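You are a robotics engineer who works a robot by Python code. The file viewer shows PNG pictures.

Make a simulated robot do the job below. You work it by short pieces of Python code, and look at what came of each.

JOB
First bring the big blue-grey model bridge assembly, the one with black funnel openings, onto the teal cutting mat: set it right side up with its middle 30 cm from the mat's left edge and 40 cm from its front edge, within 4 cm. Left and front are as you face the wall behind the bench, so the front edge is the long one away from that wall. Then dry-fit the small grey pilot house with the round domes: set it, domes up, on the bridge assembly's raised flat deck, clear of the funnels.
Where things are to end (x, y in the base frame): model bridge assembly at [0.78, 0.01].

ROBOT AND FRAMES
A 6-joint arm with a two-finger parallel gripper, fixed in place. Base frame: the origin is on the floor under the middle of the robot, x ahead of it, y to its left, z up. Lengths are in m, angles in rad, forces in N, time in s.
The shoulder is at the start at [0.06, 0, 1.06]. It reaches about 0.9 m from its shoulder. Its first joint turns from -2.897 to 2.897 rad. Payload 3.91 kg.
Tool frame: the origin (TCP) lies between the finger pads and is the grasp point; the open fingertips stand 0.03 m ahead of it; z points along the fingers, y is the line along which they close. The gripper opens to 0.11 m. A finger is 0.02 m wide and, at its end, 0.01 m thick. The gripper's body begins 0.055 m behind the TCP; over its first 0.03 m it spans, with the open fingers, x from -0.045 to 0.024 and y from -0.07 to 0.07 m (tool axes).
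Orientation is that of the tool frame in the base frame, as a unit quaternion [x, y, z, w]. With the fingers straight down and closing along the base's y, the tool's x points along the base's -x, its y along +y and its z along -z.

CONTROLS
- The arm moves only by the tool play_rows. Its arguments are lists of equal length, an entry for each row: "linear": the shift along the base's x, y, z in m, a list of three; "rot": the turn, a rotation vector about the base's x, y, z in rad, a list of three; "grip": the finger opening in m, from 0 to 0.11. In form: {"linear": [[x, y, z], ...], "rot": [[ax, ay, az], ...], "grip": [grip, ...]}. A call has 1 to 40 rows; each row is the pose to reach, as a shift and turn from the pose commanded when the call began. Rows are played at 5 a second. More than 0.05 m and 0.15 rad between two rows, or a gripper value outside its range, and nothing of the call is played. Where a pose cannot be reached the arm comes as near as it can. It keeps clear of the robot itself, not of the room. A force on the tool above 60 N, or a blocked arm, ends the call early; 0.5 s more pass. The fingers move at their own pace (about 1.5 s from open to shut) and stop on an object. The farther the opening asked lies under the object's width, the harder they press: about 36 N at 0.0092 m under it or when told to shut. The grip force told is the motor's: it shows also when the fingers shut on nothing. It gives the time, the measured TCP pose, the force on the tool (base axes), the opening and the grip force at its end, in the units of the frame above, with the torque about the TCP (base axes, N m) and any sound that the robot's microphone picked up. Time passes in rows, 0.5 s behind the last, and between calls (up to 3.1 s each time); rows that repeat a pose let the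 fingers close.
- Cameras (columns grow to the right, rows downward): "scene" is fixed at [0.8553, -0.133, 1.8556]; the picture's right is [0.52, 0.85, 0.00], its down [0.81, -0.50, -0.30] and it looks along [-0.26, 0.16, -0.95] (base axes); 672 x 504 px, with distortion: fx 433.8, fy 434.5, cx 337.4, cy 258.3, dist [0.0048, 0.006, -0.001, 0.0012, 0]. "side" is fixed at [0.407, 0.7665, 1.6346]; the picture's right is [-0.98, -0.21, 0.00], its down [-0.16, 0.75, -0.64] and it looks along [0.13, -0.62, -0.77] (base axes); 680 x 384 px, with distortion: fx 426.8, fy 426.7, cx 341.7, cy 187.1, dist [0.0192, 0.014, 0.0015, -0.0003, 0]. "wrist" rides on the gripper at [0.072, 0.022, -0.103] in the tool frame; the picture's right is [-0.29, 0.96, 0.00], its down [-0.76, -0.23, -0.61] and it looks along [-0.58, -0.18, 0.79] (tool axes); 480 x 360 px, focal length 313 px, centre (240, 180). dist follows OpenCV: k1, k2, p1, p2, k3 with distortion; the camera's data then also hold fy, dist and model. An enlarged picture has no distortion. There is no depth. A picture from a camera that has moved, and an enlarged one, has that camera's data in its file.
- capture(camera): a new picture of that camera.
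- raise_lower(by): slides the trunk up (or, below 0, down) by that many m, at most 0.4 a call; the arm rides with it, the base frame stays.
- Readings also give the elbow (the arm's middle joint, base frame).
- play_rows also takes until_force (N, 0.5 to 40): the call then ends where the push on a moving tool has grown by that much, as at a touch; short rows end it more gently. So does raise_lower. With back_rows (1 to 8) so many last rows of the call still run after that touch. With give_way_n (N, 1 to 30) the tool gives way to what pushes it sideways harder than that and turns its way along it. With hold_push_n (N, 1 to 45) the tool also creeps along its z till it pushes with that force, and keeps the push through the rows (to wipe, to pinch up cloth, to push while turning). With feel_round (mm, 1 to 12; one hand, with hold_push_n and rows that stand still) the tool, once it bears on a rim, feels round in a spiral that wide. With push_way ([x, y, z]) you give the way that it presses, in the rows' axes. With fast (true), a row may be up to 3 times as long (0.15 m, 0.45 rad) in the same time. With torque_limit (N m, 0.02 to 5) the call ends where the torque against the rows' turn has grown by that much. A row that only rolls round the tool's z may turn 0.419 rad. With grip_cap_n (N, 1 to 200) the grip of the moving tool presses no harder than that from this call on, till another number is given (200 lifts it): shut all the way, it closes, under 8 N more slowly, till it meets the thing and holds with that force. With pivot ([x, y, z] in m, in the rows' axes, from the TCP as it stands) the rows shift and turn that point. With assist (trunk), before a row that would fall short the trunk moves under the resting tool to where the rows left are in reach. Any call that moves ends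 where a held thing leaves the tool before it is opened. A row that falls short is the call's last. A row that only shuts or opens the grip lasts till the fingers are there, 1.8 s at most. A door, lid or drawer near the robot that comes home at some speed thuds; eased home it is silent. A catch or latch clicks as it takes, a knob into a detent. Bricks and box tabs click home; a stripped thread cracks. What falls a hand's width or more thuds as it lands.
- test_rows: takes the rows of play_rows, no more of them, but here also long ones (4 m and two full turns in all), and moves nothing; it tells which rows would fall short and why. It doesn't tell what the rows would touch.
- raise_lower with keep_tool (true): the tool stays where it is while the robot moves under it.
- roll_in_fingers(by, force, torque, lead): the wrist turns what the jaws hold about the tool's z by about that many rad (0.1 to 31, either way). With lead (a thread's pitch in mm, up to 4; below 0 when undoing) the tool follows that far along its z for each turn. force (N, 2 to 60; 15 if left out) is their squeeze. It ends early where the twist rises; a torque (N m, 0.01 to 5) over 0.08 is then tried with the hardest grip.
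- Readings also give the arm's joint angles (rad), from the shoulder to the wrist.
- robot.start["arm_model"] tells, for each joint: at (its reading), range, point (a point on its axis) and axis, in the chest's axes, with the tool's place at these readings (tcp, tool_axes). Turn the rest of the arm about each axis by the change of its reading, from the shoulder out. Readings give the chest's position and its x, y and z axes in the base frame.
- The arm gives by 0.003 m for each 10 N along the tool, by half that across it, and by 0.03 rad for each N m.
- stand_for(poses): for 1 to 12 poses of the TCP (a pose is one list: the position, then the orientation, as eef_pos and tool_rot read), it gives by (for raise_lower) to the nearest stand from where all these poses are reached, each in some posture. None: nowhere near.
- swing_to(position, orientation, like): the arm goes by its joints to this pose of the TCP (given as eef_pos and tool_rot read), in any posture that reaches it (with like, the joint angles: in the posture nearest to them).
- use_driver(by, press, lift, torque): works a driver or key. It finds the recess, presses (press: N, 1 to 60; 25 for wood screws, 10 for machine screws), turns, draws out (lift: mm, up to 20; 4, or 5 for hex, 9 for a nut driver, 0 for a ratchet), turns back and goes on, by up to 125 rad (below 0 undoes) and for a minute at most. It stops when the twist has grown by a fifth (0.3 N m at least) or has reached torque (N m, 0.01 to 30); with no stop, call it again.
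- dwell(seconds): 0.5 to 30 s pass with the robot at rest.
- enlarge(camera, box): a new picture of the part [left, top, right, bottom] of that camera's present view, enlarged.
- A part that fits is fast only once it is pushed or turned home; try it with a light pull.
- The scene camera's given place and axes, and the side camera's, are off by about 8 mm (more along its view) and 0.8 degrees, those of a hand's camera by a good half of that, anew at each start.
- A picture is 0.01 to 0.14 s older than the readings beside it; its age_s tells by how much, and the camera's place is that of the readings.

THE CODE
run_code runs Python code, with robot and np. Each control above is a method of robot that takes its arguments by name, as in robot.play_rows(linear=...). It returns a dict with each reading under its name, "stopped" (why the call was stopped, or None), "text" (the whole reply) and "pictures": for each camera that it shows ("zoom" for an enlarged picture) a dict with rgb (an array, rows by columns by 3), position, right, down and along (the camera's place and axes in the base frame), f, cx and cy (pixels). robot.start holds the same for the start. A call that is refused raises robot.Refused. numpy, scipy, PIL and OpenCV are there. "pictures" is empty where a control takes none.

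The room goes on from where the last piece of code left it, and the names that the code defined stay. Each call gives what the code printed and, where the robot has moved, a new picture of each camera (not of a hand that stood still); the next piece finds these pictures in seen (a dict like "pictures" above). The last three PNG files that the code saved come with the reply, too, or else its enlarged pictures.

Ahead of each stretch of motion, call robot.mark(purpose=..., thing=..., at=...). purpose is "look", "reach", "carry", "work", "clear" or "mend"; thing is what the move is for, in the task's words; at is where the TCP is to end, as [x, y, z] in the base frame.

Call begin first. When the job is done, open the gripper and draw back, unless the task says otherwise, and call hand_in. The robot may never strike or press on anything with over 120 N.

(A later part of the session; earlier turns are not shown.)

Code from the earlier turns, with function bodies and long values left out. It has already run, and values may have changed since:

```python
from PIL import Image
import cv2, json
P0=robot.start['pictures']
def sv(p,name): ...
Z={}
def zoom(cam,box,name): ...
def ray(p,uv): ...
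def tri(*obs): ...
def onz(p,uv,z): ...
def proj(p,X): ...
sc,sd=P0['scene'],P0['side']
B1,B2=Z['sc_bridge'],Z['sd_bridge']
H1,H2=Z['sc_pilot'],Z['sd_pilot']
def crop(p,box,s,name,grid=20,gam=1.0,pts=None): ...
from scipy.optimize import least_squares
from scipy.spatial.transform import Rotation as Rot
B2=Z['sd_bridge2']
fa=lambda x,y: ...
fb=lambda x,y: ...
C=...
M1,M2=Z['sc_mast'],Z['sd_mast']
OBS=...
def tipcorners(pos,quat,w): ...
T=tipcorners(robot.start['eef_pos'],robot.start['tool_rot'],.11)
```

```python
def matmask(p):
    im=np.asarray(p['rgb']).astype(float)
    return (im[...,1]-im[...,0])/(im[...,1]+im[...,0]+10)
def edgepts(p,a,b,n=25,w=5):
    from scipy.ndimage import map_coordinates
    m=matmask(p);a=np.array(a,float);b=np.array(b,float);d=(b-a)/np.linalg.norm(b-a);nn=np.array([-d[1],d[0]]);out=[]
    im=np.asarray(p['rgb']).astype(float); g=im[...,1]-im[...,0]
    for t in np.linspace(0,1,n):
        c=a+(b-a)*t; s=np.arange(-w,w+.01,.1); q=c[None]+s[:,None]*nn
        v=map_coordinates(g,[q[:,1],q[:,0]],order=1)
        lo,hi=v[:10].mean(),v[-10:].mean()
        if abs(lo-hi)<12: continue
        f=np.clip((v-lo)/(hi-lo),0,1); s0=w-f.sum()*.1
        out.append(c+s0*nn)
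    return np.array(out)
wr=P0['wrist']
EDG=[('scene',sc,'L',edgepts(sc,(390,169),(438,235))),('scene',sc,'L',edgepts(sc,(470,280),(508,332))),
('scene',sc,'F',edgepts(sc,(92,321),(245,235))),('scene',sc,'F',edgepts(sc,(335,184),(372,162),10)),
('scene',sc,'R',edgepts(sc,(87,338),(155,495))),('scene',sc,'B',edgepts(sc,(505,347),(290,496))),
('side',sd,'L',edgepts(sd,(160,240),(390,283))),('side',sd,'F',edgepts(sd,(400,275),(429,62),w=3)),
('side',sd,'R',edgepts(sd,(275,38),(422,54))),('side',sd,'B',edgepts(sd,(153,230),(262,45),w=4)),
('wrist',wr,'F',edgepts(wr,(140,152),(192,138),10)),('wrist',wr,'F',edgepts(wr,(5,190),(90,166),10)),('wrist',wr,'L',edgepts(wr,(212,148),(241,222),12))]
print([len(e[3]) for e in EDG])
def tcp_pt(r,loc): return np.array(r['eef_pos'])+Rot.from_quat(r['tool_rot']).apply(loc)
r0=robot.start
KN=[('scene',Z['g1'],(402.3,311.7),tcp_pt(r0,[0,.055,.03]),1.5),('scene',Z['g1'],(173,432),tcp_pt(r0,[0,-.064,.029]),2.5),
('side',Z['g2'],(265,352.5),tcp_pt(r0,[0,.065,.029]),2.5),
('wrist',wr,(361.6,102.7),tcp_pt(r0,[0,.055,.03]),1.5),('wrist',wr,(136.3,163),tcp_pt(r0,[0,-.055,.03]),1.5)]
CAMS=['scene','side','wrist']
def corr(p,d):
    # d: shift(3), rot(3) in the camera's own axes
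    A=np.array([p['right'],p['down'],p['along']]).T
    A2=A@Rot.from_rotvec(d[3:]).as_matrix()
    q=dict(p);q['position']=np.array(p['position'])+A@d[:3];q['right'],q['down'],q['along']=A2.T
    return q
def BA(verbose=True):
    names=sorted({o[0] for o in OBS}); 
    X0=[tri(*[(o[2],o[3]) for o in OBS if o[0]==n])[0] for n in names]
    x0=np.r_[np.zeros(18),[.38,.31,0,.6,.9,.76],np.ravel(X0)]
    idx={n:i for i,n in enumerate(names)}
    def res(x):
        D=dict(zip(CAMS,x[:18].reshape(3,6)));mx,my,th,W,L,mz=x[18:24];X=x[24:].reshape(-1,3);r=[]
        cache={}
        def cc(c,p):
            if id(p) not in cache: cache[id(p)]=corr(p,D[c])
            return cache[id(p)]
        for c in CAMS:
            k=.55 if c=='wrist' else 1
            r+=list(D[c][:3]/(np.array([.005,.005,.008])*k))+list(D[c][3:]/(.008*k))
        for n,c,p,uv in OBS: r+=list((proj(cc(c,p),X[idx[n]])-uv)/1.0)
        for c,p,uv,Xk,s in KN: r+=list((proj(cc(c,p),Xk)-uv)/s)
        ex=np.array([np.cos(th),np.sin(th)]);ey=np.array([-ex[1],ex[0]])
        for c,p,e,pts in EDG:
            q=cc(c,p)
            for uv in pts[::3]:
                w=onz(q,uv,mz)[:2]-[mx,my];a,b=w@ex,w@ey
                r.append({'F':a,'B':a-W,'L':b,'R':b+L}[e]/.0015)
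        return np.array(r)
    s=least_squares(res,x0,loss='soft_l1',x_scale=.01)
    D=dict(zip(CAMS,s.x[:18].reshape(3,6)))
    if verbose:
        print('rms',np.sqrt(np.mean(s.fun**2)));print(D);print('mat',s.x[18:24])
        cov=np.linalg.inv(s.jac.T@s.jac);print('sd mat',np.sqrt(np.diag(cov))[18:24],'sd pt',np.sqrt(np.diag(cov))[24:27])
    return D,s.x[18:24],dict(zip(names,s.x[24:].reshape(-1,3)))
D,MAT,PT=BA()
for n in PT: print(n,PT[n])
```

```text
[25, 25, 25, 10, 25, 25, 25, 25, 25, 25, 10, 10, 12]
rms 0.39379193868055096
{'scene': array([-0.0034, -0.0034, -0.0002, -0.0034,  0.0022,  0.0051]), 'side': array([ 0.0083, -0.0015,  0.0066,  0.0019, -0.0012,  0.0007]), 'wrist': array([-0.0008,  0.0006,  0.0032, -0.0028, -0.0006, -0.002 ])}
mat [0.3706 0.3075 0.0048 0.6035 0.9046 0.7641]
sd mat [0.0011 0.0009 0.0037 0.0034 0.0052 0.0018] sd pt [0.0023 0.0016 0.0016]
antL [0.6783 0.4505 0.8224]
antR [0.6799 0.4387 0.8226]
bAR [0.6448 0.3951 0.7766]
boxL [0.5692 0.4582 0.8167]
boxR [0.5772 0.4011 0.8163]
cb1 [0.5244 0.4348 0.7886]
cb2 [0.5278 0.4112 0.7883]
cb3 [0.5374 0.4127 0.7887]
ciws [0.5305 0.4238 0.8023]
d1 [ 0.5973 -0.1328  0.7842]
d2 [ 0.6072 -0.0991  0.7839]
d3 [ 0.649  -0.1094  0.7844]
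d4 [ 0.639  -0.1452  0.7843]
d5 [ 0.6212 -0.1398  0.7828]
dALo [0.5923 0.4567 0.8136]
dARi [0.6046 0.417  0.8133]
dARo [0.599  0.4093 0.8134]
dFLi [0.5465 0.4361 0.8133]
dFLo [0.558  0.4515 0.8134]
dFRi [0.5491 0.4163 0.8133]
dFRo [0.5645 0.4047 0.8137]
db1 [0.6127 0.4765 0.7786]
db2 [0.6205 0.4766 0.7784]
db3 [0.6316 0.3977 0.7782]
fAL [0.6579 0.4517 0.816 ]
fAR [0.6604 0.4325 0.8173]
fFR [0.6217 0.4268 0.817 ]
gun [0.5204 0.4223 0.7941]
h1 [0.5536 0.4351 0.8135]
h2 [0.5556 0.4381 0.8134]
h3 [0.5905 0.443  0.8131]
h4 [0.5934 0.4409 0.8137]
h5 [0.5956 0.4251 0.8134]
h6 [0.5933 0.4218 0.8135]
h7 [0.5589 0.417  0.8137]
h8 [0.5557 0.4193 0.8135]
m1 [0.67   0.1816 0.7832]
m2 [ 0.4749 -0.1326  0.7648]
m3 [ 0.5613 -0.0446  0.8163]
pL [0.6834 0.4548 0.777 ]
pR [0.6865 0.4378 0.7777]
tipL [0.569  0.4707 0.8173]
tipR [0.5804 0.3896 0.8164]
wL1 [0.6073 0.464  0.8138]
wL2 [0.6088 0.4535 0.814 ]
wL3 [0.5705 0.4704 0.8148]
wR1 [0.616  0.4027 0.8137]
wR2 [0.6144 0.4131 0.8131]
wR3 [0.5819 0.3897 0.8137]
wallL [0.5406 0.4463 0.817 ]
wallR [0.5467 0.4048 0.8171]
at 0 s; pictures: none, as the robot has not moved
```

```python
def CP(c,p): return corr(p,D[c])
pairs=[('antL','antR'),('boxL','boxR'),('dALo','dARo'),('dFLi','dFRi'),('dFLo','dFRo'),('h1','h8'),('h2','h7'),('h3','h6'),('h4','h5'),('wL1','wR1'),('wL2','wR2'),('wL3','wR3'),('wallL','wallR')]
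v=sum(PT[a]-PT[b] for a,b in pairs); thB=np.arctan2(-v[0],v[1]); print('yaw',np.degrees(thB))
mids=np.array([(PT[a]+PT[b])/2 for a,b in pairs])
O=np.mean([PT['h%d'%i] for i in range(1,9)],axis=0); print('hole centre',O)
RB=Rot.from_euler('z',thB)
loc=lambda X: np.r_[RB.inv().apply(X-O)[:2],X[2]]
print('mid offsets',[round(loc(m)[1],4) for m in mids])
for n in C: print(n,loc(PT[n]))
b1,b2=CP('scene',B1),CP('side',B2)
for zt in (.761,):
  print('bottom at',zt)
  for n,p,uv in [('R aft',b1,fa(436,911)),('R front',b1,fa(37,490)),('R tail',b1,fa(724,916)),('R plat',b1,fa(828,978)),('R nose',b1,fa(33,246)),('L aft',b2,fb(305,653)),('L front',b2,fb(831,679)),('L nose',b2,fb(1030,527)),('L nose2',b2,fb(980,560)),('L plat',b2,fb(88,418)),('R nose s',b2,fb(1050,346))]:
    print(n,loc(onz(p,uv,zt)))
for n,p,uv in [('R aft top',b1,fa(470,858)),('R front top',b1,fa(78,452)),('L aft top',b2,fb(303,607)),('L front top',b2,fb(812,634)),('tower base R a',b1,fa(175,566)),('tower base R f',b1,fa(115,510)),('tower base L a',b2,fb(676,642)),('tower base L f',b2,fb(748,646)),('fun base R f',b1,fa(515,625)),('fun base R a',b1,fa(743,845)),('fun base L a',b2,fb(190,408)),('tower aft R',b1,fa(476,627))]:
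    print(n,loc(onz(p,uv,.7765)))
# lamp: light from shadows of mast
m2=CP('side',M2); m1=CP('scene',M1)
Lr=[]
for obj,sh in [((146,335),(143,366)),((385,78),(456,181))]: pass
tip=PT['m1'];sh=onz(m2,(143,366),.764);print(tip,sh)
leg=tri((m2,(441,117)),(m2,(441,117.01)))[0] if False else None
for c,p,uv in [('scene',sc,(330,350)),('side',sd,(345,235)),('wrist',wr,(170,195))]:
    q=CP(c,p);X=onz(q,uv,.764);o,d=ray(q,uv);d[2]*=-1;print(c,X,[ (X+d*(z-.764)/d[2]).round(3).tolist() for z in(1.1,1.2,1.3,1.4)])
print([onz(CP('scene',sc),(297,230),z).round(3).tolist() for z in(1.1,1.2,1.3,1.4)])
d=tip-sh;print([(sh+d*(z-.764)/d[2]).round(3).tolist() for z in(1.1,1.2,1.3,1.4)])
```

```text
yaw 8.016702426046784
hole centre [0.5746 0.43   0.8135]
mid offsets [np.float64(-0.0002), np.float64(-0.0002), np.float64(0.0), np.float64(-0.0001), np.float64(-0.0001), np.float64(-0.0), np.float64(-0.0), np.float64(-0.0001), np.float64(0.0002), np.float64(-0.0019), np.float64(-0.002), np.float64(-0.0002), np.float64(-0.0001)]
boxL [-0.0014  0.0286  0.8167]
boxR [-0.0015 -0.0291  0.8163]
ciws [-0.0445 -0.0001  0.8023]
gun [-0.0547 -0.0001  0.7941]
antL [0.1055 0.0058 0.8224]
antR [ 0.1055 -0.0061  0.8226]
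dFLi [-0.027   0.0099  0.8133]
dFLo [-0.0134  0.0236  0.8134]
dALo [0.0213 0.024  0.8136]
dFRi [-0.0271 -0.01    0.8133]
dFRo [-0.0135 -0.0237  0.8137]
dARo [ 0.0213 -0.0239  0.8134]
dARi [ 0.0279 -0.0172  0.8133]
h1 [-0.0201  0.0079  0.8135]
h2 [-0.0176  0.0106  0.8134]
h3 [0.0176 0.0106 0.8131]
h4 [0.0201 0.0081 0.8137]
h5 [ 0.0201 -0.0078  0.8134]
h6 [ 0.0174 -0.0108  0.8135]
h7 [-0.0174 -0.0107  0.8137]
h8 [-0.0202 -0.008   0.8135]
wL1 [0.0371 0.029  0.8138]
wL2 [0.0372 0.0184 0.814 ]
wR1 [ 0.0372 -0.0329  0.8137]
wR2 [ 0.0371 -0.0223  0.8131]
wL3 [0.0016 0.0405 0.8148]
wR3 [ 0.0017 -0.041   0.8137]
fAL [0.0856 0.0099 0.816 ]
fAR [ 0.0853 -0.0095  0.8173]
fFR [ 0.0462 -0.0098  0.817 ]
pL [0.1112 0.0093 0.777 ]
pR [ 0.1119 -0.0079  0.7777]
bAR [ 0.0647 -0.0444  0.7766]
wallL [-0.0313  0.0209  0.817 ]
wallR [-0.0311 -0.0211  0.8171]
tipL [0.0002 0.041  0.8173]
tipR [ 0.0001 -0.0409  0.8164]
cb1 [-0.049   0.0117  0.7886]
cb2 [-0.049  -0.0122  0.7883]
cb3 [-0.0392 -0.012   0.7887]
db1 [0.0442 0.0407 0.7786]
db2 [0.052  0.0397 0.7784]
db3 [ 0.052  -0.04    0.7782]
bottom at 0.761
R aft [ 0.0662 -0.0463  0.761 ]
R front [-0.0234 -0.0443  0.761 ]
R tail [ 0.0948 -0.0131  0.761 ]
R plat [ 0.112  -0.0082  0.761 ]
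R nose [-0.0541 -0.0158  0.761 ]
L aft [0.0658 0.0466 0.761 ]
L front [-0.0234  0.0445  0.761 ]
L nose [-0.0541  0.0161  0.761 ]
L nose2 [-0.0462  0.0225  0.761 ]
L plat [0.1115 0.0087 0.761 ]
R nose s [-0.0542 -0.0164  0.761 ]
R aft top [ 0.0652 -0.0441  0.7765]
R front top [-0.0209 -0.0429  0.7765]
L aft top [0.0642 0.0444 0.7765]
L front top [-0.0212  0.0427  0.7765]
tower base R a [ 0.0023 -0.0448  0.7765]
tower base R f [-0.0103 -0.0453  0.7765]
tower base L a [0.0012 0.0457 0.7765]
tower base L f [-0.0108  0.0455  0.7765]
fun base R f [ 0.0423 -0.0119  0.7765]
fun base R a [ 0.0899 -0.011   0.7765]
fun base L a [0.0902 0.0118 0.7765]
tower aft R [ 0.0387 -0.0166  0.7765]
[0.67   0.1816 0.7832] [0.6702 0.1924 0.764 ]
scene [ 0.7527 -0.0945  0.764 ] [[0.722, -0.082, 1.1], [0.713, -0.079, 1.2], [0.705, -0.075, 1.3], [0.696, -0.071, 1.4]]
side [0.5132 0.2035 0.764 ] [[0.557, -0.012, 1.1], [0.57, -0.076, 1.2], [0.583, -0.14, 1.3], [0.596, -0.205, 1.4]]
wrist [0.4501 0.2239 0.764 ] [[0.695, 0.046, 1.1], [0.768, -0.006, 1.2], [0.841, -0.059, 1.3], [0.913, -0.112, 1.4]]
[[0.563, -0.045, 1.1], [0.601, -0.056, 1.2], [0.639, -0.068, 1.3], [0.677, -0.08, 1.4]]
[[0.667, 0.004, 1.1], [0.666, -0.053, 1.2], [0.665, -0.109, 1.3], [0.664, -0.165, 1.4]]
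at 0 s; pictures: none, as the robot has not moved
```

```python
R_down=Rot.from_quat([0,1,0,0])
def ori(yaw,lean): return Rot.from_euler('z',yaw)*Rot.from_euler('y',-np.radians(lean))*R_down
print(ori(0,12).as_matrix())
CMD=[np.array(robot.start['eef_pos']),Rot.from_quat(robot.start['tool_rot'])]
def rows(poses,grips):
    return dict(linear=[(np.array(p)-CMD[0]).tolist() for p,R in poses],rot=[(R*CMD[1].inv()).as_rotvec().tolist() for p,R in poses],grip=[float(g) for g in grips])
AM=robot.start['arm_model'];pp=np.array(AM['point']);print('upper',np.linalg.norm(pp[3]-pp[1]),'fore',np.linalg.norm(pp[5]-pp[3]),'hand',np.linalg.norm(np.array(AM['tcp'])-pp[5]))
for lean in (0,8,12,15):
    Rg=ori(thB,lean);zt=Rg.apply([0,0,1])
    tip=O+RB.apply([.018,0,0]);tip[2]=.767
    g=tip-.03*zt
    Rp=ori(0,lean);tip2=np.array([.777-.029+.018,.01,.770]);g2=tip2-.03*Rp.apply([0,0,1])
    ps=[(g-.09*zt,Rg),(g,Rg),(g+[0,0,.08],Rg),(g2+[0,0,.08],Rp),(g2,Rp)]
    print(lean,g,g2,robot.test_rows(**rows(ps,[.11]*5))['text'])
    print('  wrist dist',[round(np.linalg.norm(p-.205*R.apply([0,0,1])-[.06,0,1.06]),3) for p,R in ps])
```

```text
[[-0.9781  0.      0.2079]
 [ 0.      1.      0.    ]
 [-0.2079  0.     -0.9781]]
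upper 0.36521714089018337 fore 0.3373390134567895 hand 0.20500024390229396
0 [0.5924 0.4326 0.797 ] [0.766 0.01  0.8  ] would fall short: row 4, 5 (row 4: joint 3 at its end (1 is at the shoulder); short by 0.012 m and 0.0 rad; no clear posture reaches the last pose from here; it does with the tool turned by [0.367, -0.367, 0.0] rad about the base axes; with assist the robot looks for a place from which the rows are in reach)
  wrist dist [np.float64(0.687), np.float64(0.688), np.float64(0.686), np.float64(0.707), np.float64(0.708)]
8 [0.5883 0.432  0.7967] [0.7618 0.01   0.7997] every row is in reach
  wrist dist [np.float64(0.648), np.float64(0.661), np.float64(0.658), np.float64(0.674), np.float64(0.676)]
12 [0.5862 0.4317 0.7963] [0.7598 0.01   0.7993] every row is in reach
  wrist dist [np.float64(0.63), np.float64(0.648), np.float64(0.645), np.float64(0.658), np.float64(0.66)]
15 [0.5847 0.4315 0.796 ] [0.7582 0.01   0.799 ] every row is in reach
  wrist dist [np.float64(0.616), np.float64(0.638), np.float64(0.635), np.float64(0.645), np.float64(0.648)]
at 0 s; pictures: scene, wrist, side
```

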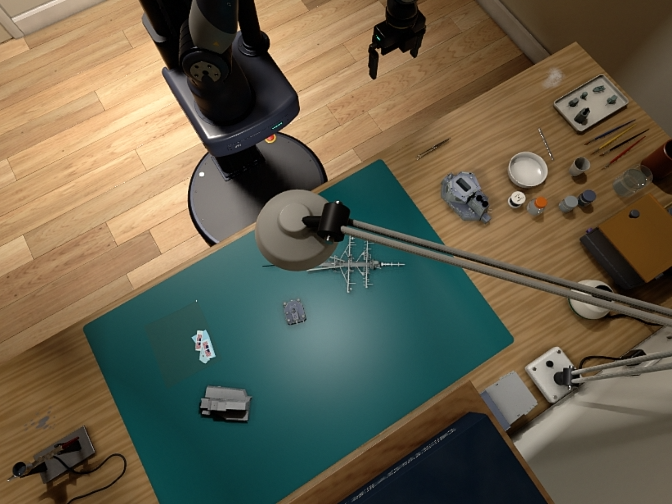

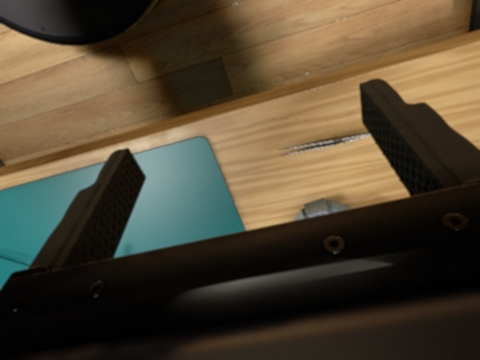

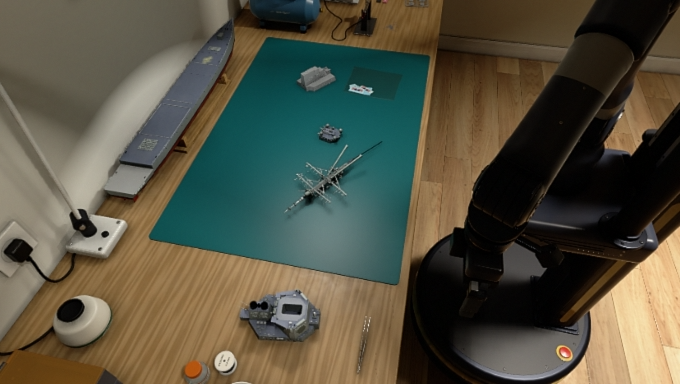

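```python
from scipy.spatial.transform import Slerp
from math import comb
def curve(ctrl,R1,n,g0,g1=None,rot_span=(0,1),grip_span=(0,1)):
    """Bezier from the commanded pose through control points, eased by arc length"""
    g1=g0 if g1 is None else g1
    Pn=np.array([CMD[0]]+[np.array(c,float) for c in ctrl]);k=len(Pn)-1
    t=np.linspace(0,1,400);B=sum(comb(k,i)*(t**i*(1-t)**(k-i))[:,None]*Pn[i] for i in range(k+1))
    s=np.r_[0,np.cumsum(np.linalg.norm(np.diff(B,axis=0),axis=1))];s/=max(s[-1],1e-9)
    sl=Slerp([0,1],Rot.concatenate([CMD[1],R1]));ps=[];gs=[]
    f=lambda e,sp: float(np.clip((e-sp[0])/(sp[1]-sp[0]),0,1))
    for i in range(1,n+1):
        e=.5-.5*np.cos(np.pi*i/n)
        ps.append((np.array([np.interp(e,s,B[:,j]) for j in range(3)]),sl(f(e,rot_span))));gs.append(g0+(g1-g0)*f(e,grip_span))
    return ps,gs
def play(ps,gs,**kw):
    r=robot.play_rows(**rows(ps,gs),**kw);print(r['text'])
    if r['stopped']: CMD[0]=np.array(r['eef_pos']);CMD[1]=Rot.from_quat(r['tool_rot'])
    else: CMD[0]=np.array(ps[-1][0]);CMD[1]=ps[-1][1]
    return r
LEAN=10
Rg=ori(thB,LEAN);zt=Rg.apply([0,0,1])
tip=O+RB.apply([.018,0,0]);tip[2]=.7665
g=tip-.03*zt;hov=g-.085*zt
ps,gs=curve([hov-.11*zt+[-.05,0,0],hov],Rg,12,.11,rot_span=(0,.9))
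print(np.array([p for p,_ in ps]))
robot.mark(purpose='reach',thing='model bridge assembly',at=g.tolist())
r1=play(ps,gs)
```

```text
[[0.2739 0.3871 1.0096]
 [0.2908 0.39   1.0078]
 [0.3176 0.3946 1.0043]
 [0.3524 0.4004 0.9985]
 [0.3926 0.407  0.9897]
 [0.4349 0.4135 0.977 ]
 [0.4759 0.4195 0.9603]
 [0.5119 0.4242 0.94  ]
 [0.54   0.4273 0.9182]
 [0.559  0.429  0.8984]
 [0.5694 0.4296 0.8847]
 [0.5726 0.4298 0.8798]]
t: 3.5
eef_pos: [0.5733, 0.4309, 0.8805]
tool_rot: [-0.068, 0.994, 0.006, 0.087]
force: [-0.8, 0.3, 0.2]
wrist_torque: [0.02, -0.01, 0.01]
grip_width: 0.1099
gripper_force: 0.1
joint angles: [-0.726, 1.199, 0.0, 0.695, -0.108, 1.101, 0.63]
elbow: [0.3073, 0.2165, 1.2194]
joints allow a turn about the tool's z of: [2.269, -3.491]
trunk travel left (down, up): [-0.5, 0.09]
chest position: [0.0009, 0.001, 1.0603]
chest axes: [[1.0, 0.0, -0.001], [0.0, 1.0, -0.0015], [0.001, 0.0015, 1.0]]
at 4 s; pictures: scene, wrist, side
```

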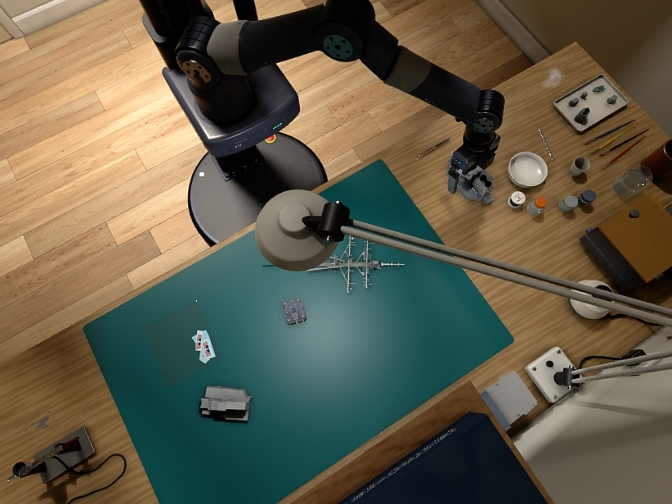

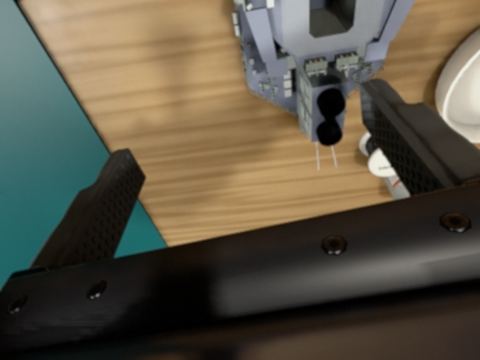

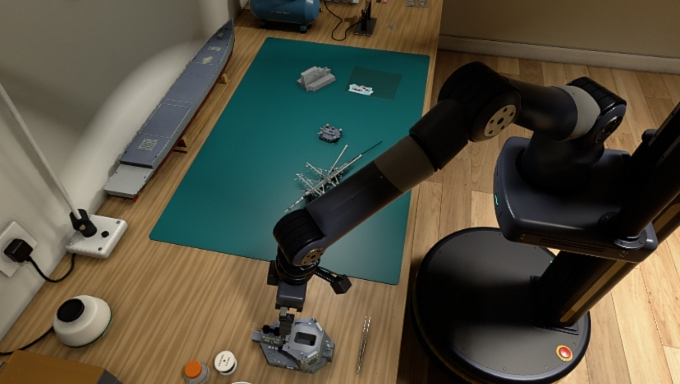

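```python
S1=dict(seen)
for c in seen: print(c,{k:v for k,v in seen[c].items() if k!='rgb'})
zoom('scene',[420,135,520,220],'sc_b3')
zoom('side',[232,290,350,384],'sd_b3')
zoom('wrist',[200,0,440,180],'wr_b3')
```

```text
scene {'position': array([ 0.8553, -0.133 ,  1.8556]), 'right': array([0.5203, 0.854 , 0.    ]), 'down': array([ 0.8141, -0.496 , -0.3019]), 'along': array([-0.2578,  0.1571, -0.9533]), 'f': 433.8, 'cx': 337.4, 'cy': 258.3, 'fy': 434.5, 'dist': array([ 0.0048,  0.006 , -0.001 ,  0.0012,  0.    ]), 'model': 'radial', 'age_s': 0.076}
wrist {'position': array([0.4809, 0.4382, 0.9691]), 'right': array([0.1508, 0.9872, 0.0507]), 'down': array([ 0.6685, -0.1396,  0.7304]), 'along': array([ 0.7283, -0.0763, -0.681 ]), 'f': 313.3, 'cx': 240.0, 'cy': 180.0, 'age_s': 0.046}
side {'position': array([0.407 , 0.7665, 1.6346]), 'right': array([-0.9775, -0.2109,  0.    ]), 'down': array([-0.1627,  0.7541, -0.6362]), 'along': array([ 0.1342, -0.6219, -0.7715]), 'f': 426.8, 'cx': 341.7, 'cy': 187.1, 'fy': 426.7, 'dist': array([ 0.0192,  0.014 ,  0.0015, -0.0003,  0.    ]), 'model': 'radial', 'age_s': 0.036}
sc_b3 (506, 672, 3) {'position': array([ 0.8553, -0.133 ,  1.8556]), 'right': array([0.5203, 0.854 , 0.    ]), 'down': array([ 0.8141, -0.496 , -0.3019]), 'along': array([-0.2578,  0.1571, -0.9533]), 'f': 2587.4, 'cx': -453.0, 'cy': 732.7, 'age_s': 0.076}
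sd_b3 (385, 680, 3) {'position': array([0.407 , 0.7665, 1.6346]), 'right': array([-0.9775, -0.2109,  0.    ]), 'down': array([-0.1627,  0.7541, -0.6362]), 'along': array([ 0.1342, -0.6219, -0.7715]), 'f': 1763.6, 'cx': 548.6, 'cy': -423.6, 'age_s': 0.036}
wr_b3 (360, 480, 3) {'position': array([0.4809, 0.4382, 0.9691]), 'right': array([0.1508, 0.9872, 0.0507]), 'down': array([ 0.6685, -0.1396,  0.7304]), 'along': array([ 0.7283, -0.0763, -0.681 ]), 'f': 626.5, 'cx': 80.0, 'cy': 360.0, 'age_s': 0.046}
at 4 s; pictures: sc_b3.png, sd_b3.png, wr_b3.png
```

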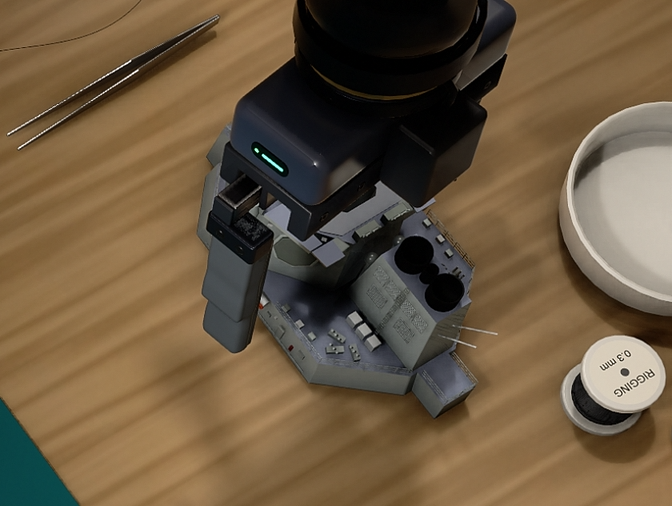

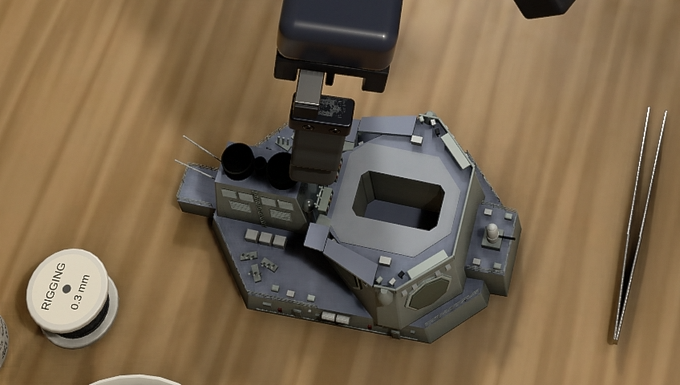

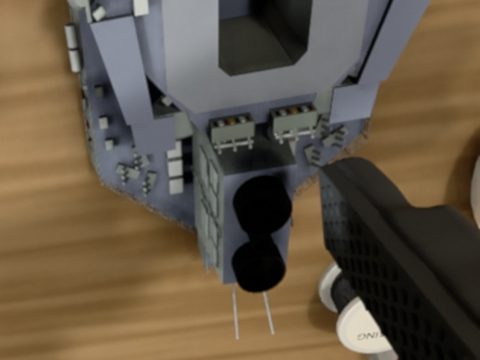

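```python
a,b,c=CP('scene',Z['sc_b3']),CP('side',Z['sd_b3']),CP('wrist',Z['wr_b3'])
for n,o in {'antL':[(a,(497,334)),(b,(175,160)),(c,(273,333))],'antR':[(a,(477,347)),(b,(183,136)),(c,(237,338))],'fun2':[(a,(446,290)),(b,(237,157)),(c,(259,268))]}.items():
    print(n,*tri(*o),tri(*o[:2])[0],PT.get(n))
crop(Z['sc_b3'],(180,110,510,430),3,'a.png',gam=0.75)
crop(Z['sd_b3'],(160,90,540,360),3,'b.png',gam=0.7)
crop(Z['wr_b3'],(40,0,440,350),3,'c.png',gam=0.8)
```

```text
antL [0.6387 0.4874 0.8226] [0.0011072527520000644, 0.0011001845435018695, 0.001906756404408781] [0.6384 0.4886 0.8226] [0.6783 0.4505 0.8224]
antR [0.639  0.4757 0.8227] [0.001365138471156294, 0.001059910501941474, 0.002071415054419712] [0.6387 0.477  0.8228] [0.6799 0.4387 0.8226]
fun2 [0.6101 0.4808 0.8232] [0.0013613457698493827, 0.00042884989887134403, 0.0016822829978598046] [0.61   0.4817 0.8243] None
at 4 s; pictures: a.png, b.png, c.png
```

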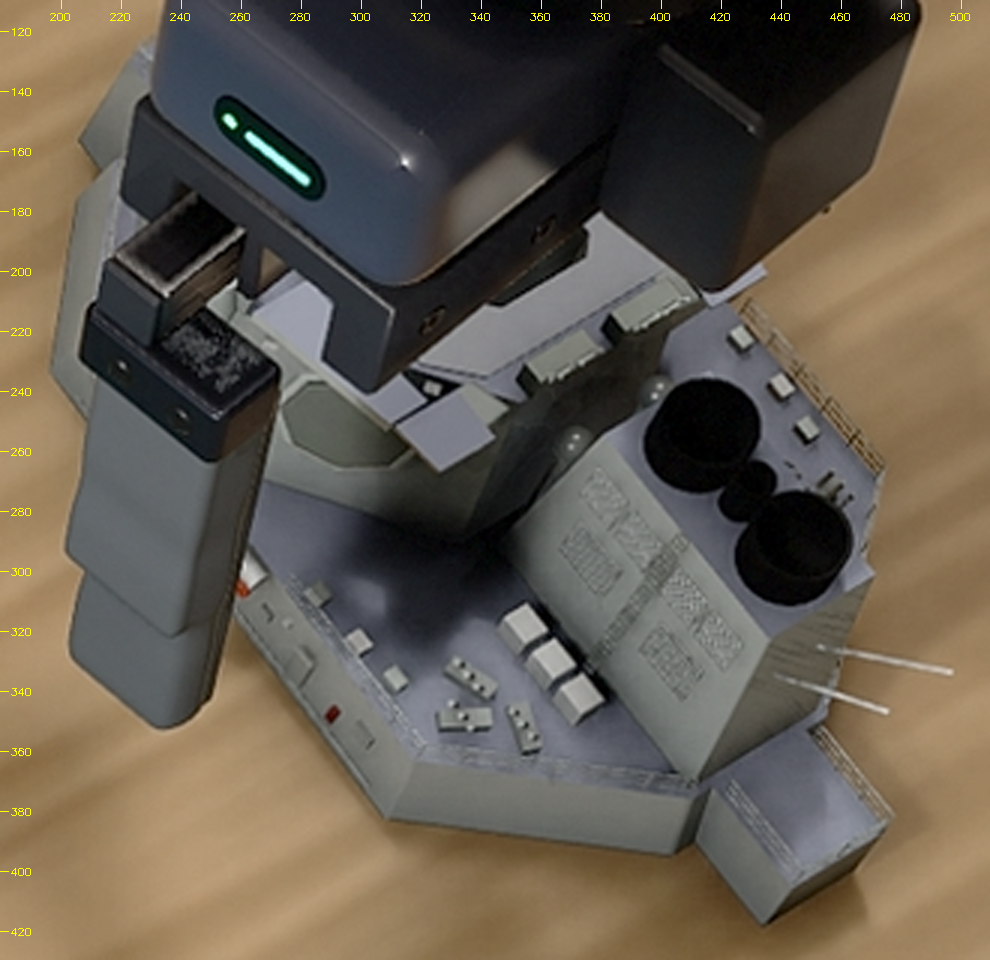

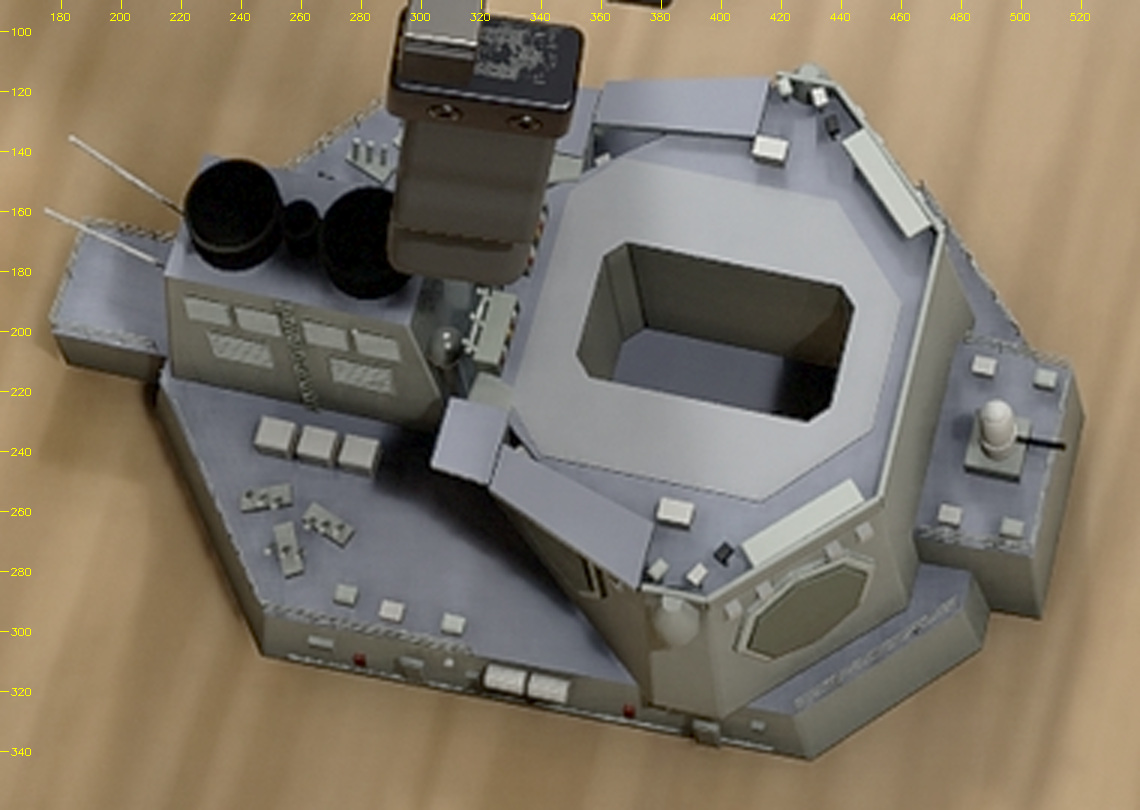

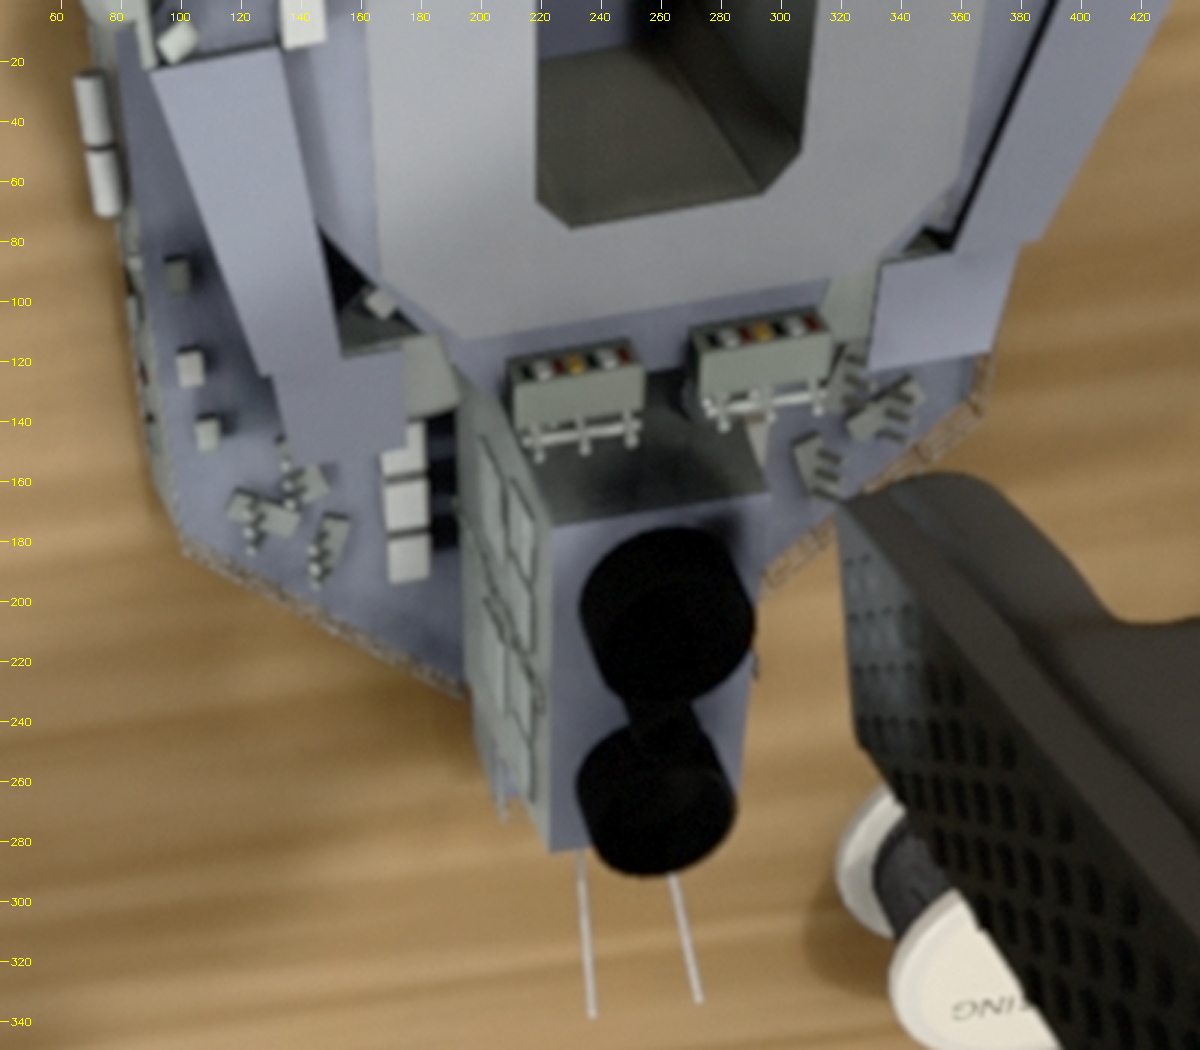

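```python
A3,B3,C3=Z['sc_b3'],Z['sd_b3'],Z['wr_b3']
fa3=lambda x,y:(180+x/3-.5,110+y/3-.5)
fb3=lambda x,y:(160+x/3-.5,90+y/3-.5)
fc3=lambda x,y:(40+x/3-.5,y/3-.5)
N={'antL':((951,672),(46,210),(699,1001)),'antR':((887,711),(70,137),(592,1016)),
'h3':(None,(591,377),(802,150)),'h4':(None,(577,356),(762,194)),'h5':(None,(606,255),(572,228)),'h6':(None,(627,242),(537,200)),
'wL1':((768,272),(431,467),(990,350)),'wL2':((710,306),(450,398),(868,371)),'wR1':((441,472),None,(289,459)),'wR2':((494,436),None,(407,445)),
'fAL':((876,571),(165,276),None),'fAR':((768,640),(204,156),(550,851)),'fFR':((604,447),None,(551,527)),'fFL':(None,(410,320),(769,491)),
'boxR':(None,(770,146),(303,20)),'db1':((781,384),(392,607),None),'db2':((807,427),(346,592),None),'db3':((396,676),None,(208,432)),'wR3':(None,(771,78),(153,72))}
for n,(a,b,c) in N.items():
    if n=='boxR': continue
    if a: OBS.append((n+'_2','scene',A3,fa3(*a)))
    if b: OBS.append((n+'_2','side',B3,fb3(*b)))
    if c: OBS.append((n+'_2','wrist',C3,fc3(*c)))
KN+=[('scene',A3,fa3(115,692),tcp_pt(r1,[0,-.064,.029]),2.5),('side',B3,fb3(460,278),tcp_pt(r1,[0,.065,.029]),2.5)]
for k in KN[-2:]: print(k[2],proj(CP(k[0],k[1]),k[3]))
PT0=dict(PT)
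D,MAT,PT=BA()
# rigid 2D fit of first pose -> second pose
v=sum(PT[a]-PT[b] for a,b in pairs); thB0=np.arctan2(-v[0],v[1]); O0=np.mean([PT['h%d'%i] for i in range(1,9)],axis=0)
LOC={n:Rot.from_euler('z',-thB0).apply(PT[n]-O0) for n in C}
def fitpose(obs,x0,z=None):
    def res(x):
        R=Rot.from_euler('z',x[3]);return np.concatenate([proj(CP(c,p),x[:3]+R.apply(LOC[n]))-uv for n,c,p,uv in obs])
    s=least_squares(res,x0,loss='soft_l1');return s.x,np.sqrt(np.mean(s.fun**2))
obs=[(o[0][:-2],)+o[1:] for o in OBS if o[0].endswith('_2') and o[0][:-2] in LOC]
for n,b in {'h1':(831,408),'h2':(807,421),'h7':(841,283),'h8':(854,303),'dFLo':(761,501),'dFLi':(876,430),'dFRi':(901,301),'dFRo':(836,199),'gun':(1064,445),'boxL':(675,509),'boxR':(770,146)}.items(): obs.append((n,'side',B3,fb3(*b)))
x,e=fitpose(obs,[.535,.48,.813,0]);print(O0,np.degrees(thB0),'->',x[:3],np.degrees(x[3]),e)
for c in CAMS:
    xx,e=fitpose([o for o in obs if o[1]==c],x);print(c,xx[:3],np.degrees(xx[3]),e)
O2,th2=x[:3],x[3]
for n,uv in [('tweezers tip',(8,134)),('tweezers end',(219,18)),('spool',(610,420)),('dish',(562,230))]: print(n,onz(CP('scene',A3),uv,.765))
```

```text
(217.83333333333334, 340.16666666666663) [222.6192 344.4673]
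(312.83333333333337, 182.16666666666669) [304.4704 182.7875]
rms 0.4462027563759465
{'scene': array([-0.0056, -0.0022, -0.0056, -0.0041,  0.0022,  0.0086]), 'side': array([ 0.0062, -0.0027,  0.0037,  0.0022,  0.0009,  0.0035]), 'wrist': array([ 0.0007,  0.0011,  0.0004, -0.0025, -0.0038,  0.0003])}
mat [0.371  0.3067 0.0011 0.6066 0.9096 0.763 ]
sd mat [0.0008 0.0008 0.0026 0.0018 0.0029 0.0013] sd pt [0.001  0.0009 0.0012]
[0.5764 0.429  0.8125] 7.814104343183489 -> [0.5345 0.4808 0.8128] 0.3483747721781639 0.9555947230582106
scene [0.5347 0.4806 0.8134] 0.4103129576635346 1.2260484716072049
side [0.5344 0.481  0.8135] 0.42586977243180896 0.4849821313479533
wrist [0.5348 0.4812 0.8123] 0.10721287536805094 1.0640111817091387
tweezers tip [0.4225 0.3884 0.765 ]
tweezers end [0.4244 0.5119 0.765 ]
spool [0.6915 0.5389 0.765 ]
dish [0.6028 0.5814 0.765 ]
at 4 s; pictures: none, as the robot has not moved
```

```python
th2=np.radians(.3);O2=np.array([.5346,.4809,.8128]);RB2=Rot.from_euler('z',th2)
Rg=ori(th2,LEAN);zt=Rg.apply([0,0,1])
tip=O2+RB2.apply([.018,0,0]);tip[2]=.766
g=tip-.03*zt;hov=g-.075*zt
ps,gs=curve([hov+[0,0,.012],hov],Rg,5,.11)
print(np.array([p for p,_ in ps]),robot.test_rows(**rows(ps+[(g,Rg)],gs+[.11]))['text'])
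robot.mark(purpose='reach',thing='model bridge assembly',at=g.tolist())
r2=play(ps,gs)
def overlay(c,p,Oc,th,name,extra=[],s=2):
    q=CP(c,p);R=Rot.from_euler('z',th)
    pts=[proj(q,Oc+R.apply(v)) for v in LOC.values()]+[proj(q,e) for e in extra]
    h,w=p['rgb'].shape[:2];crop(p,(0,0,w,h),s,name,grid=40,gam=.8,pts=pts)
zoom('side',[232,290,350,384],'sd_b4');zoom('scene',[420,135,520,220],'sc_b4');W4=robot.capture(camera='wrist')['pictures']['wrist']
overlay('side',Z['sd_b4'],O2,th2,'a.png');overlay('scene',Z['sc_b4'],O2,th2,'b.png');overlay('wrist',W4,O2,th2,'c.png')
```

```text
[[0.5688 0.4349 0.8799]
 [0.5587 0.4484 0.8799]
 [0.5462 0.465  0.8785]
 [0.5365 0.478  0.8743]
 [0.5344 0.4809 0.8694]] every row is in reach
t: 4.8
eef_pos: [0.5334, 0.4829, 0.8684]
tool_rot: [-0.002, 0.996, 0.0, 0.088]
force: [0.6, 0.7, 0.0]
wrist_torque: [-0.01, -0.02, -0.03]
grip_width: 0.1099
gripper_force: 0.0
joint angles: [-0.831, 1.258, 0.0, 0.613, -0.14, 1.152, 0.878]
elbow: [0.2895, 0.2495, 1.2035]
joints allow a turn about the tool's z of: [2.094, -3.84]
trunk travel left (down, up): [-0.5, 0.09]
chest position: [0.0009, 0.0013, 1.0603]
chest axes: [[1.0, -0.0001, -0.0009], [0.0001, 1.0, -0.0018], [0.0009, 0.0018, 1.0]]
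sd_b4 (385, 680, 3) {'position': array([0.407 , 0.7665, 1.6346]), 'right': array([-0.9775, -0.2109,  0.    ]), 'down': array([-0.1627,  0.7541, -0.6362]), 'along': array([ 0.1342, -0.6219, -0.7715]), 'f': 1763.6, 'cx': 548.6, 'cy': -423.6, 'age_s': 0.08}
sc_b4 (506, 672, 3) {'position': array([ 0.8553, -0.133 ,  1.8556]), 'right': array([0.5203, 0.854 , 0.    ]), 'down': array([ 0.8141, -0.496 , -0.3019]), 'along': array([-0.2578,  0.1571, -0.9533]), 'f': 2587.4, 'cx': -453.0, 'cy': 732.7, 'age_s': 0.053}
at 5 s; pictures: scene, wrist, side, a.png, b.png, c.png
```

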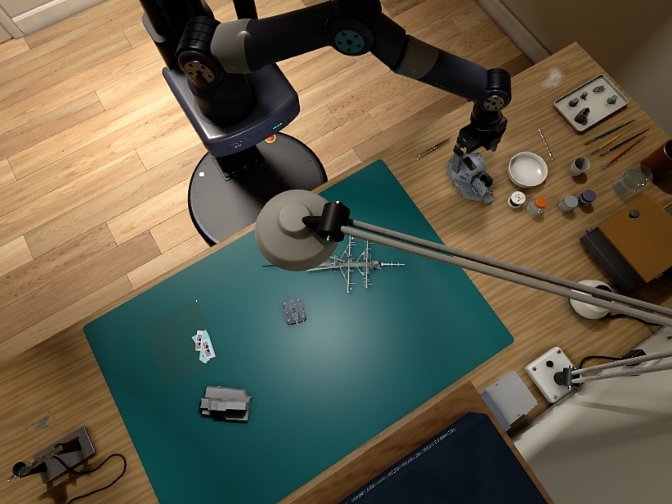

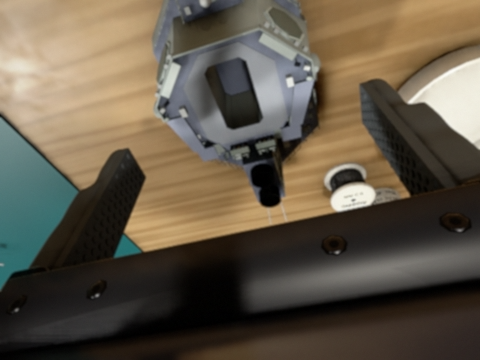

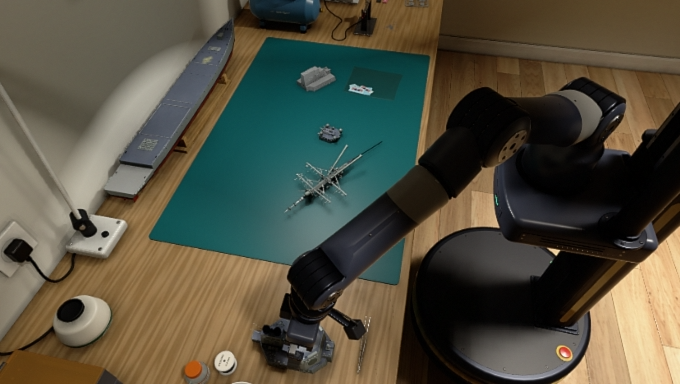

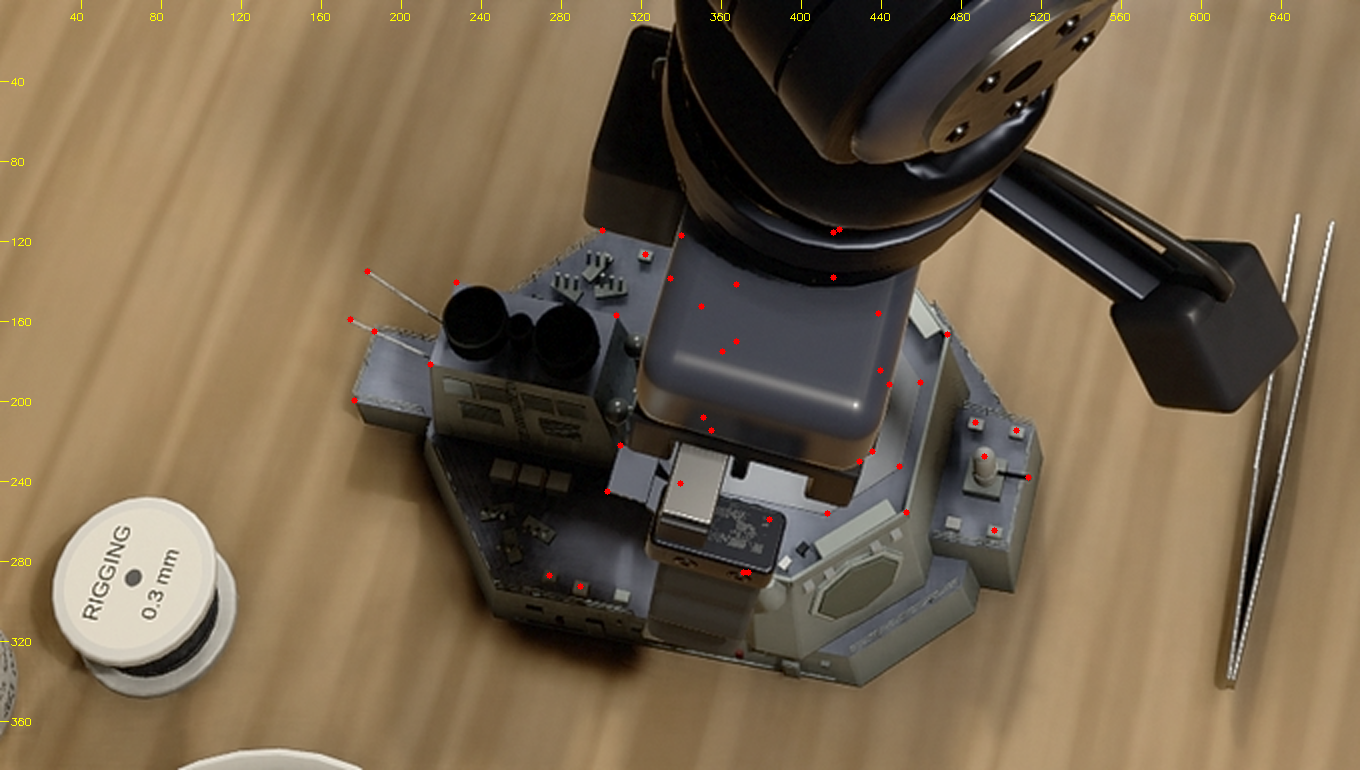

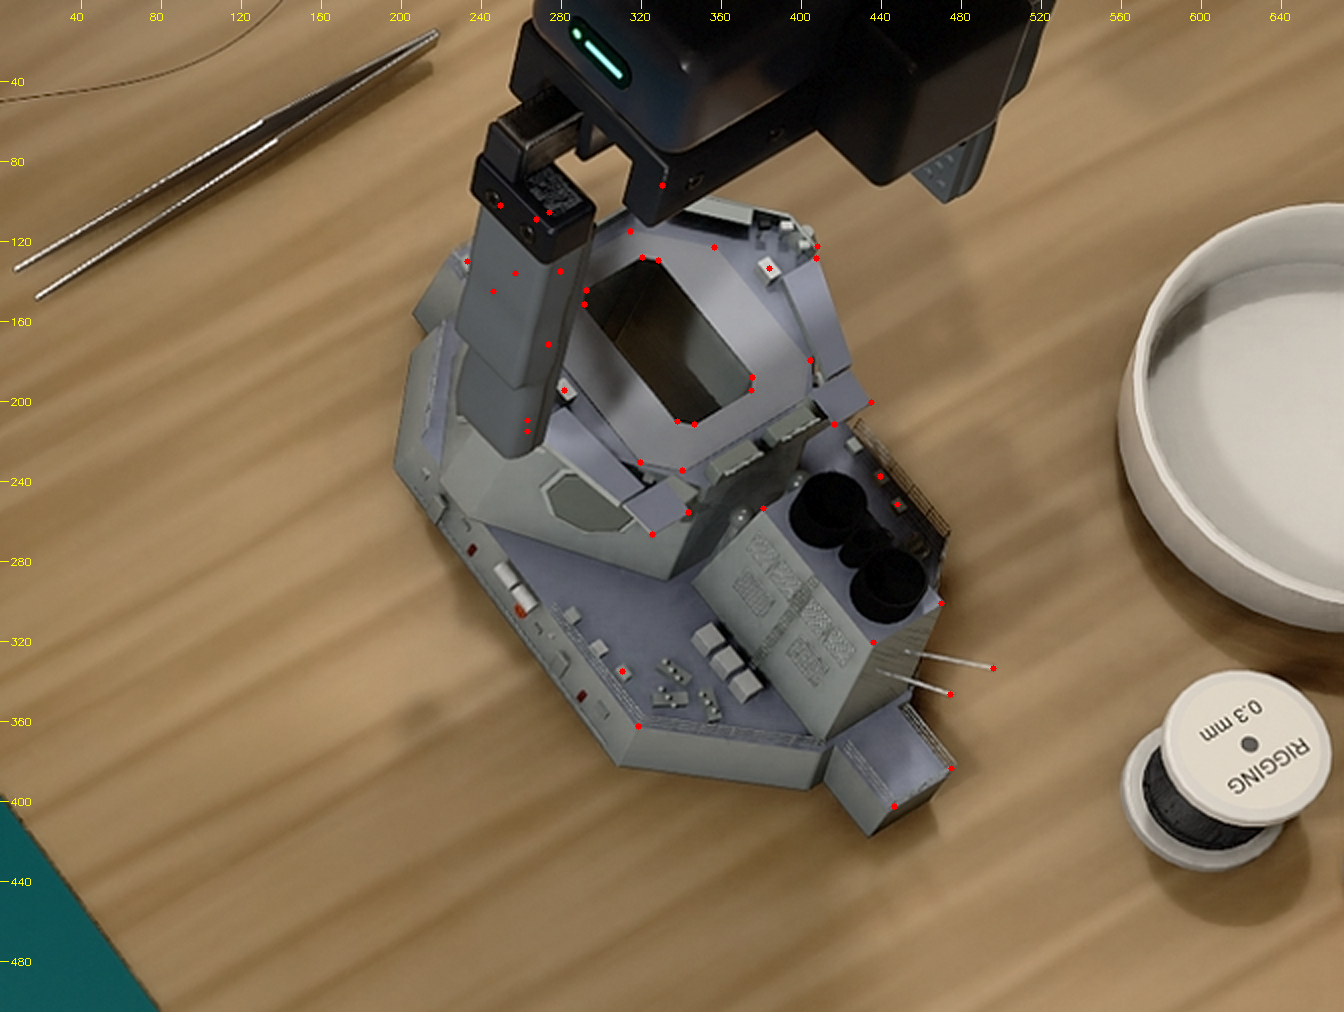

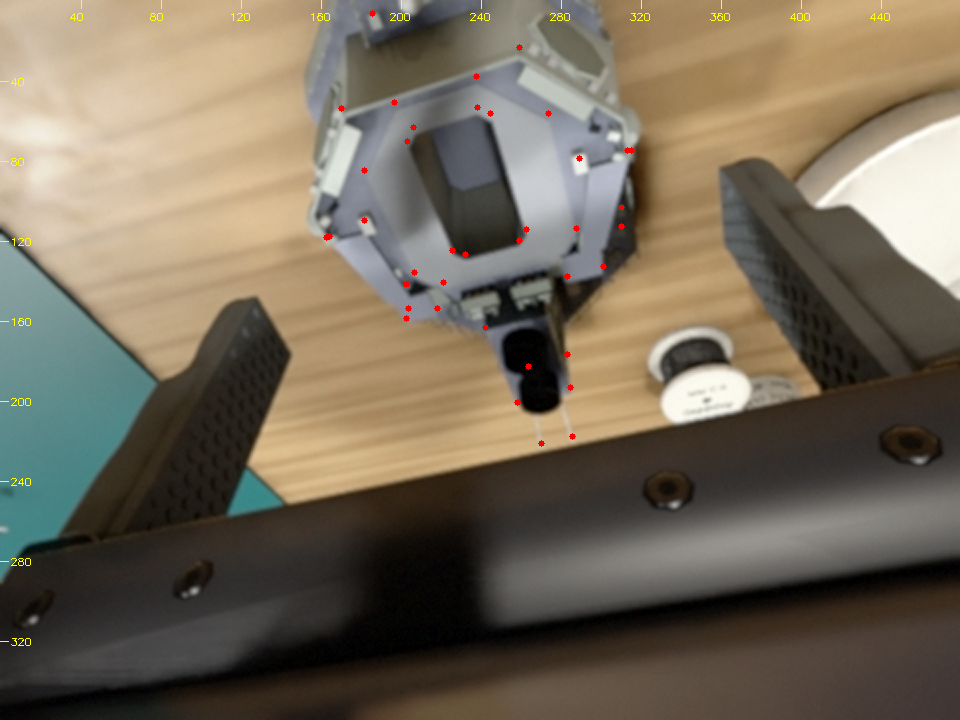

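```python
zoom('wrist',[120,20,360,240],'wr_b4');W4z=Z['wr_b4']
crop(W4z,(60,0,400,350),3,'a.png',gam=.8,pts=[proj(CP('wrist',W4z),O2+RB2.apply(v)) for v in LOC.values()])
crop(W4z,(60,0,400,350),3,'b.png',gam=.8)
print(W4z['position'])
```

```text
wr_b4 (360, 480, 3) {'position': array([0.4462, 0.5019, 0.9565]), 'right': array([0.2815, 0.9582, 0.0511]), 'down': array([ 0.6424, -0.2277,  0.7318]), 'along': array([ 0.7128, -0.1732, -0.6796]), 'f': 512.6, 'cx': 240.0, 'cy': 261.8, 'age_s': 0.023}
[0.4462 0.5019 0.9565]
at 5 s; pictures: wr_b4.png, a.png, b.png
```

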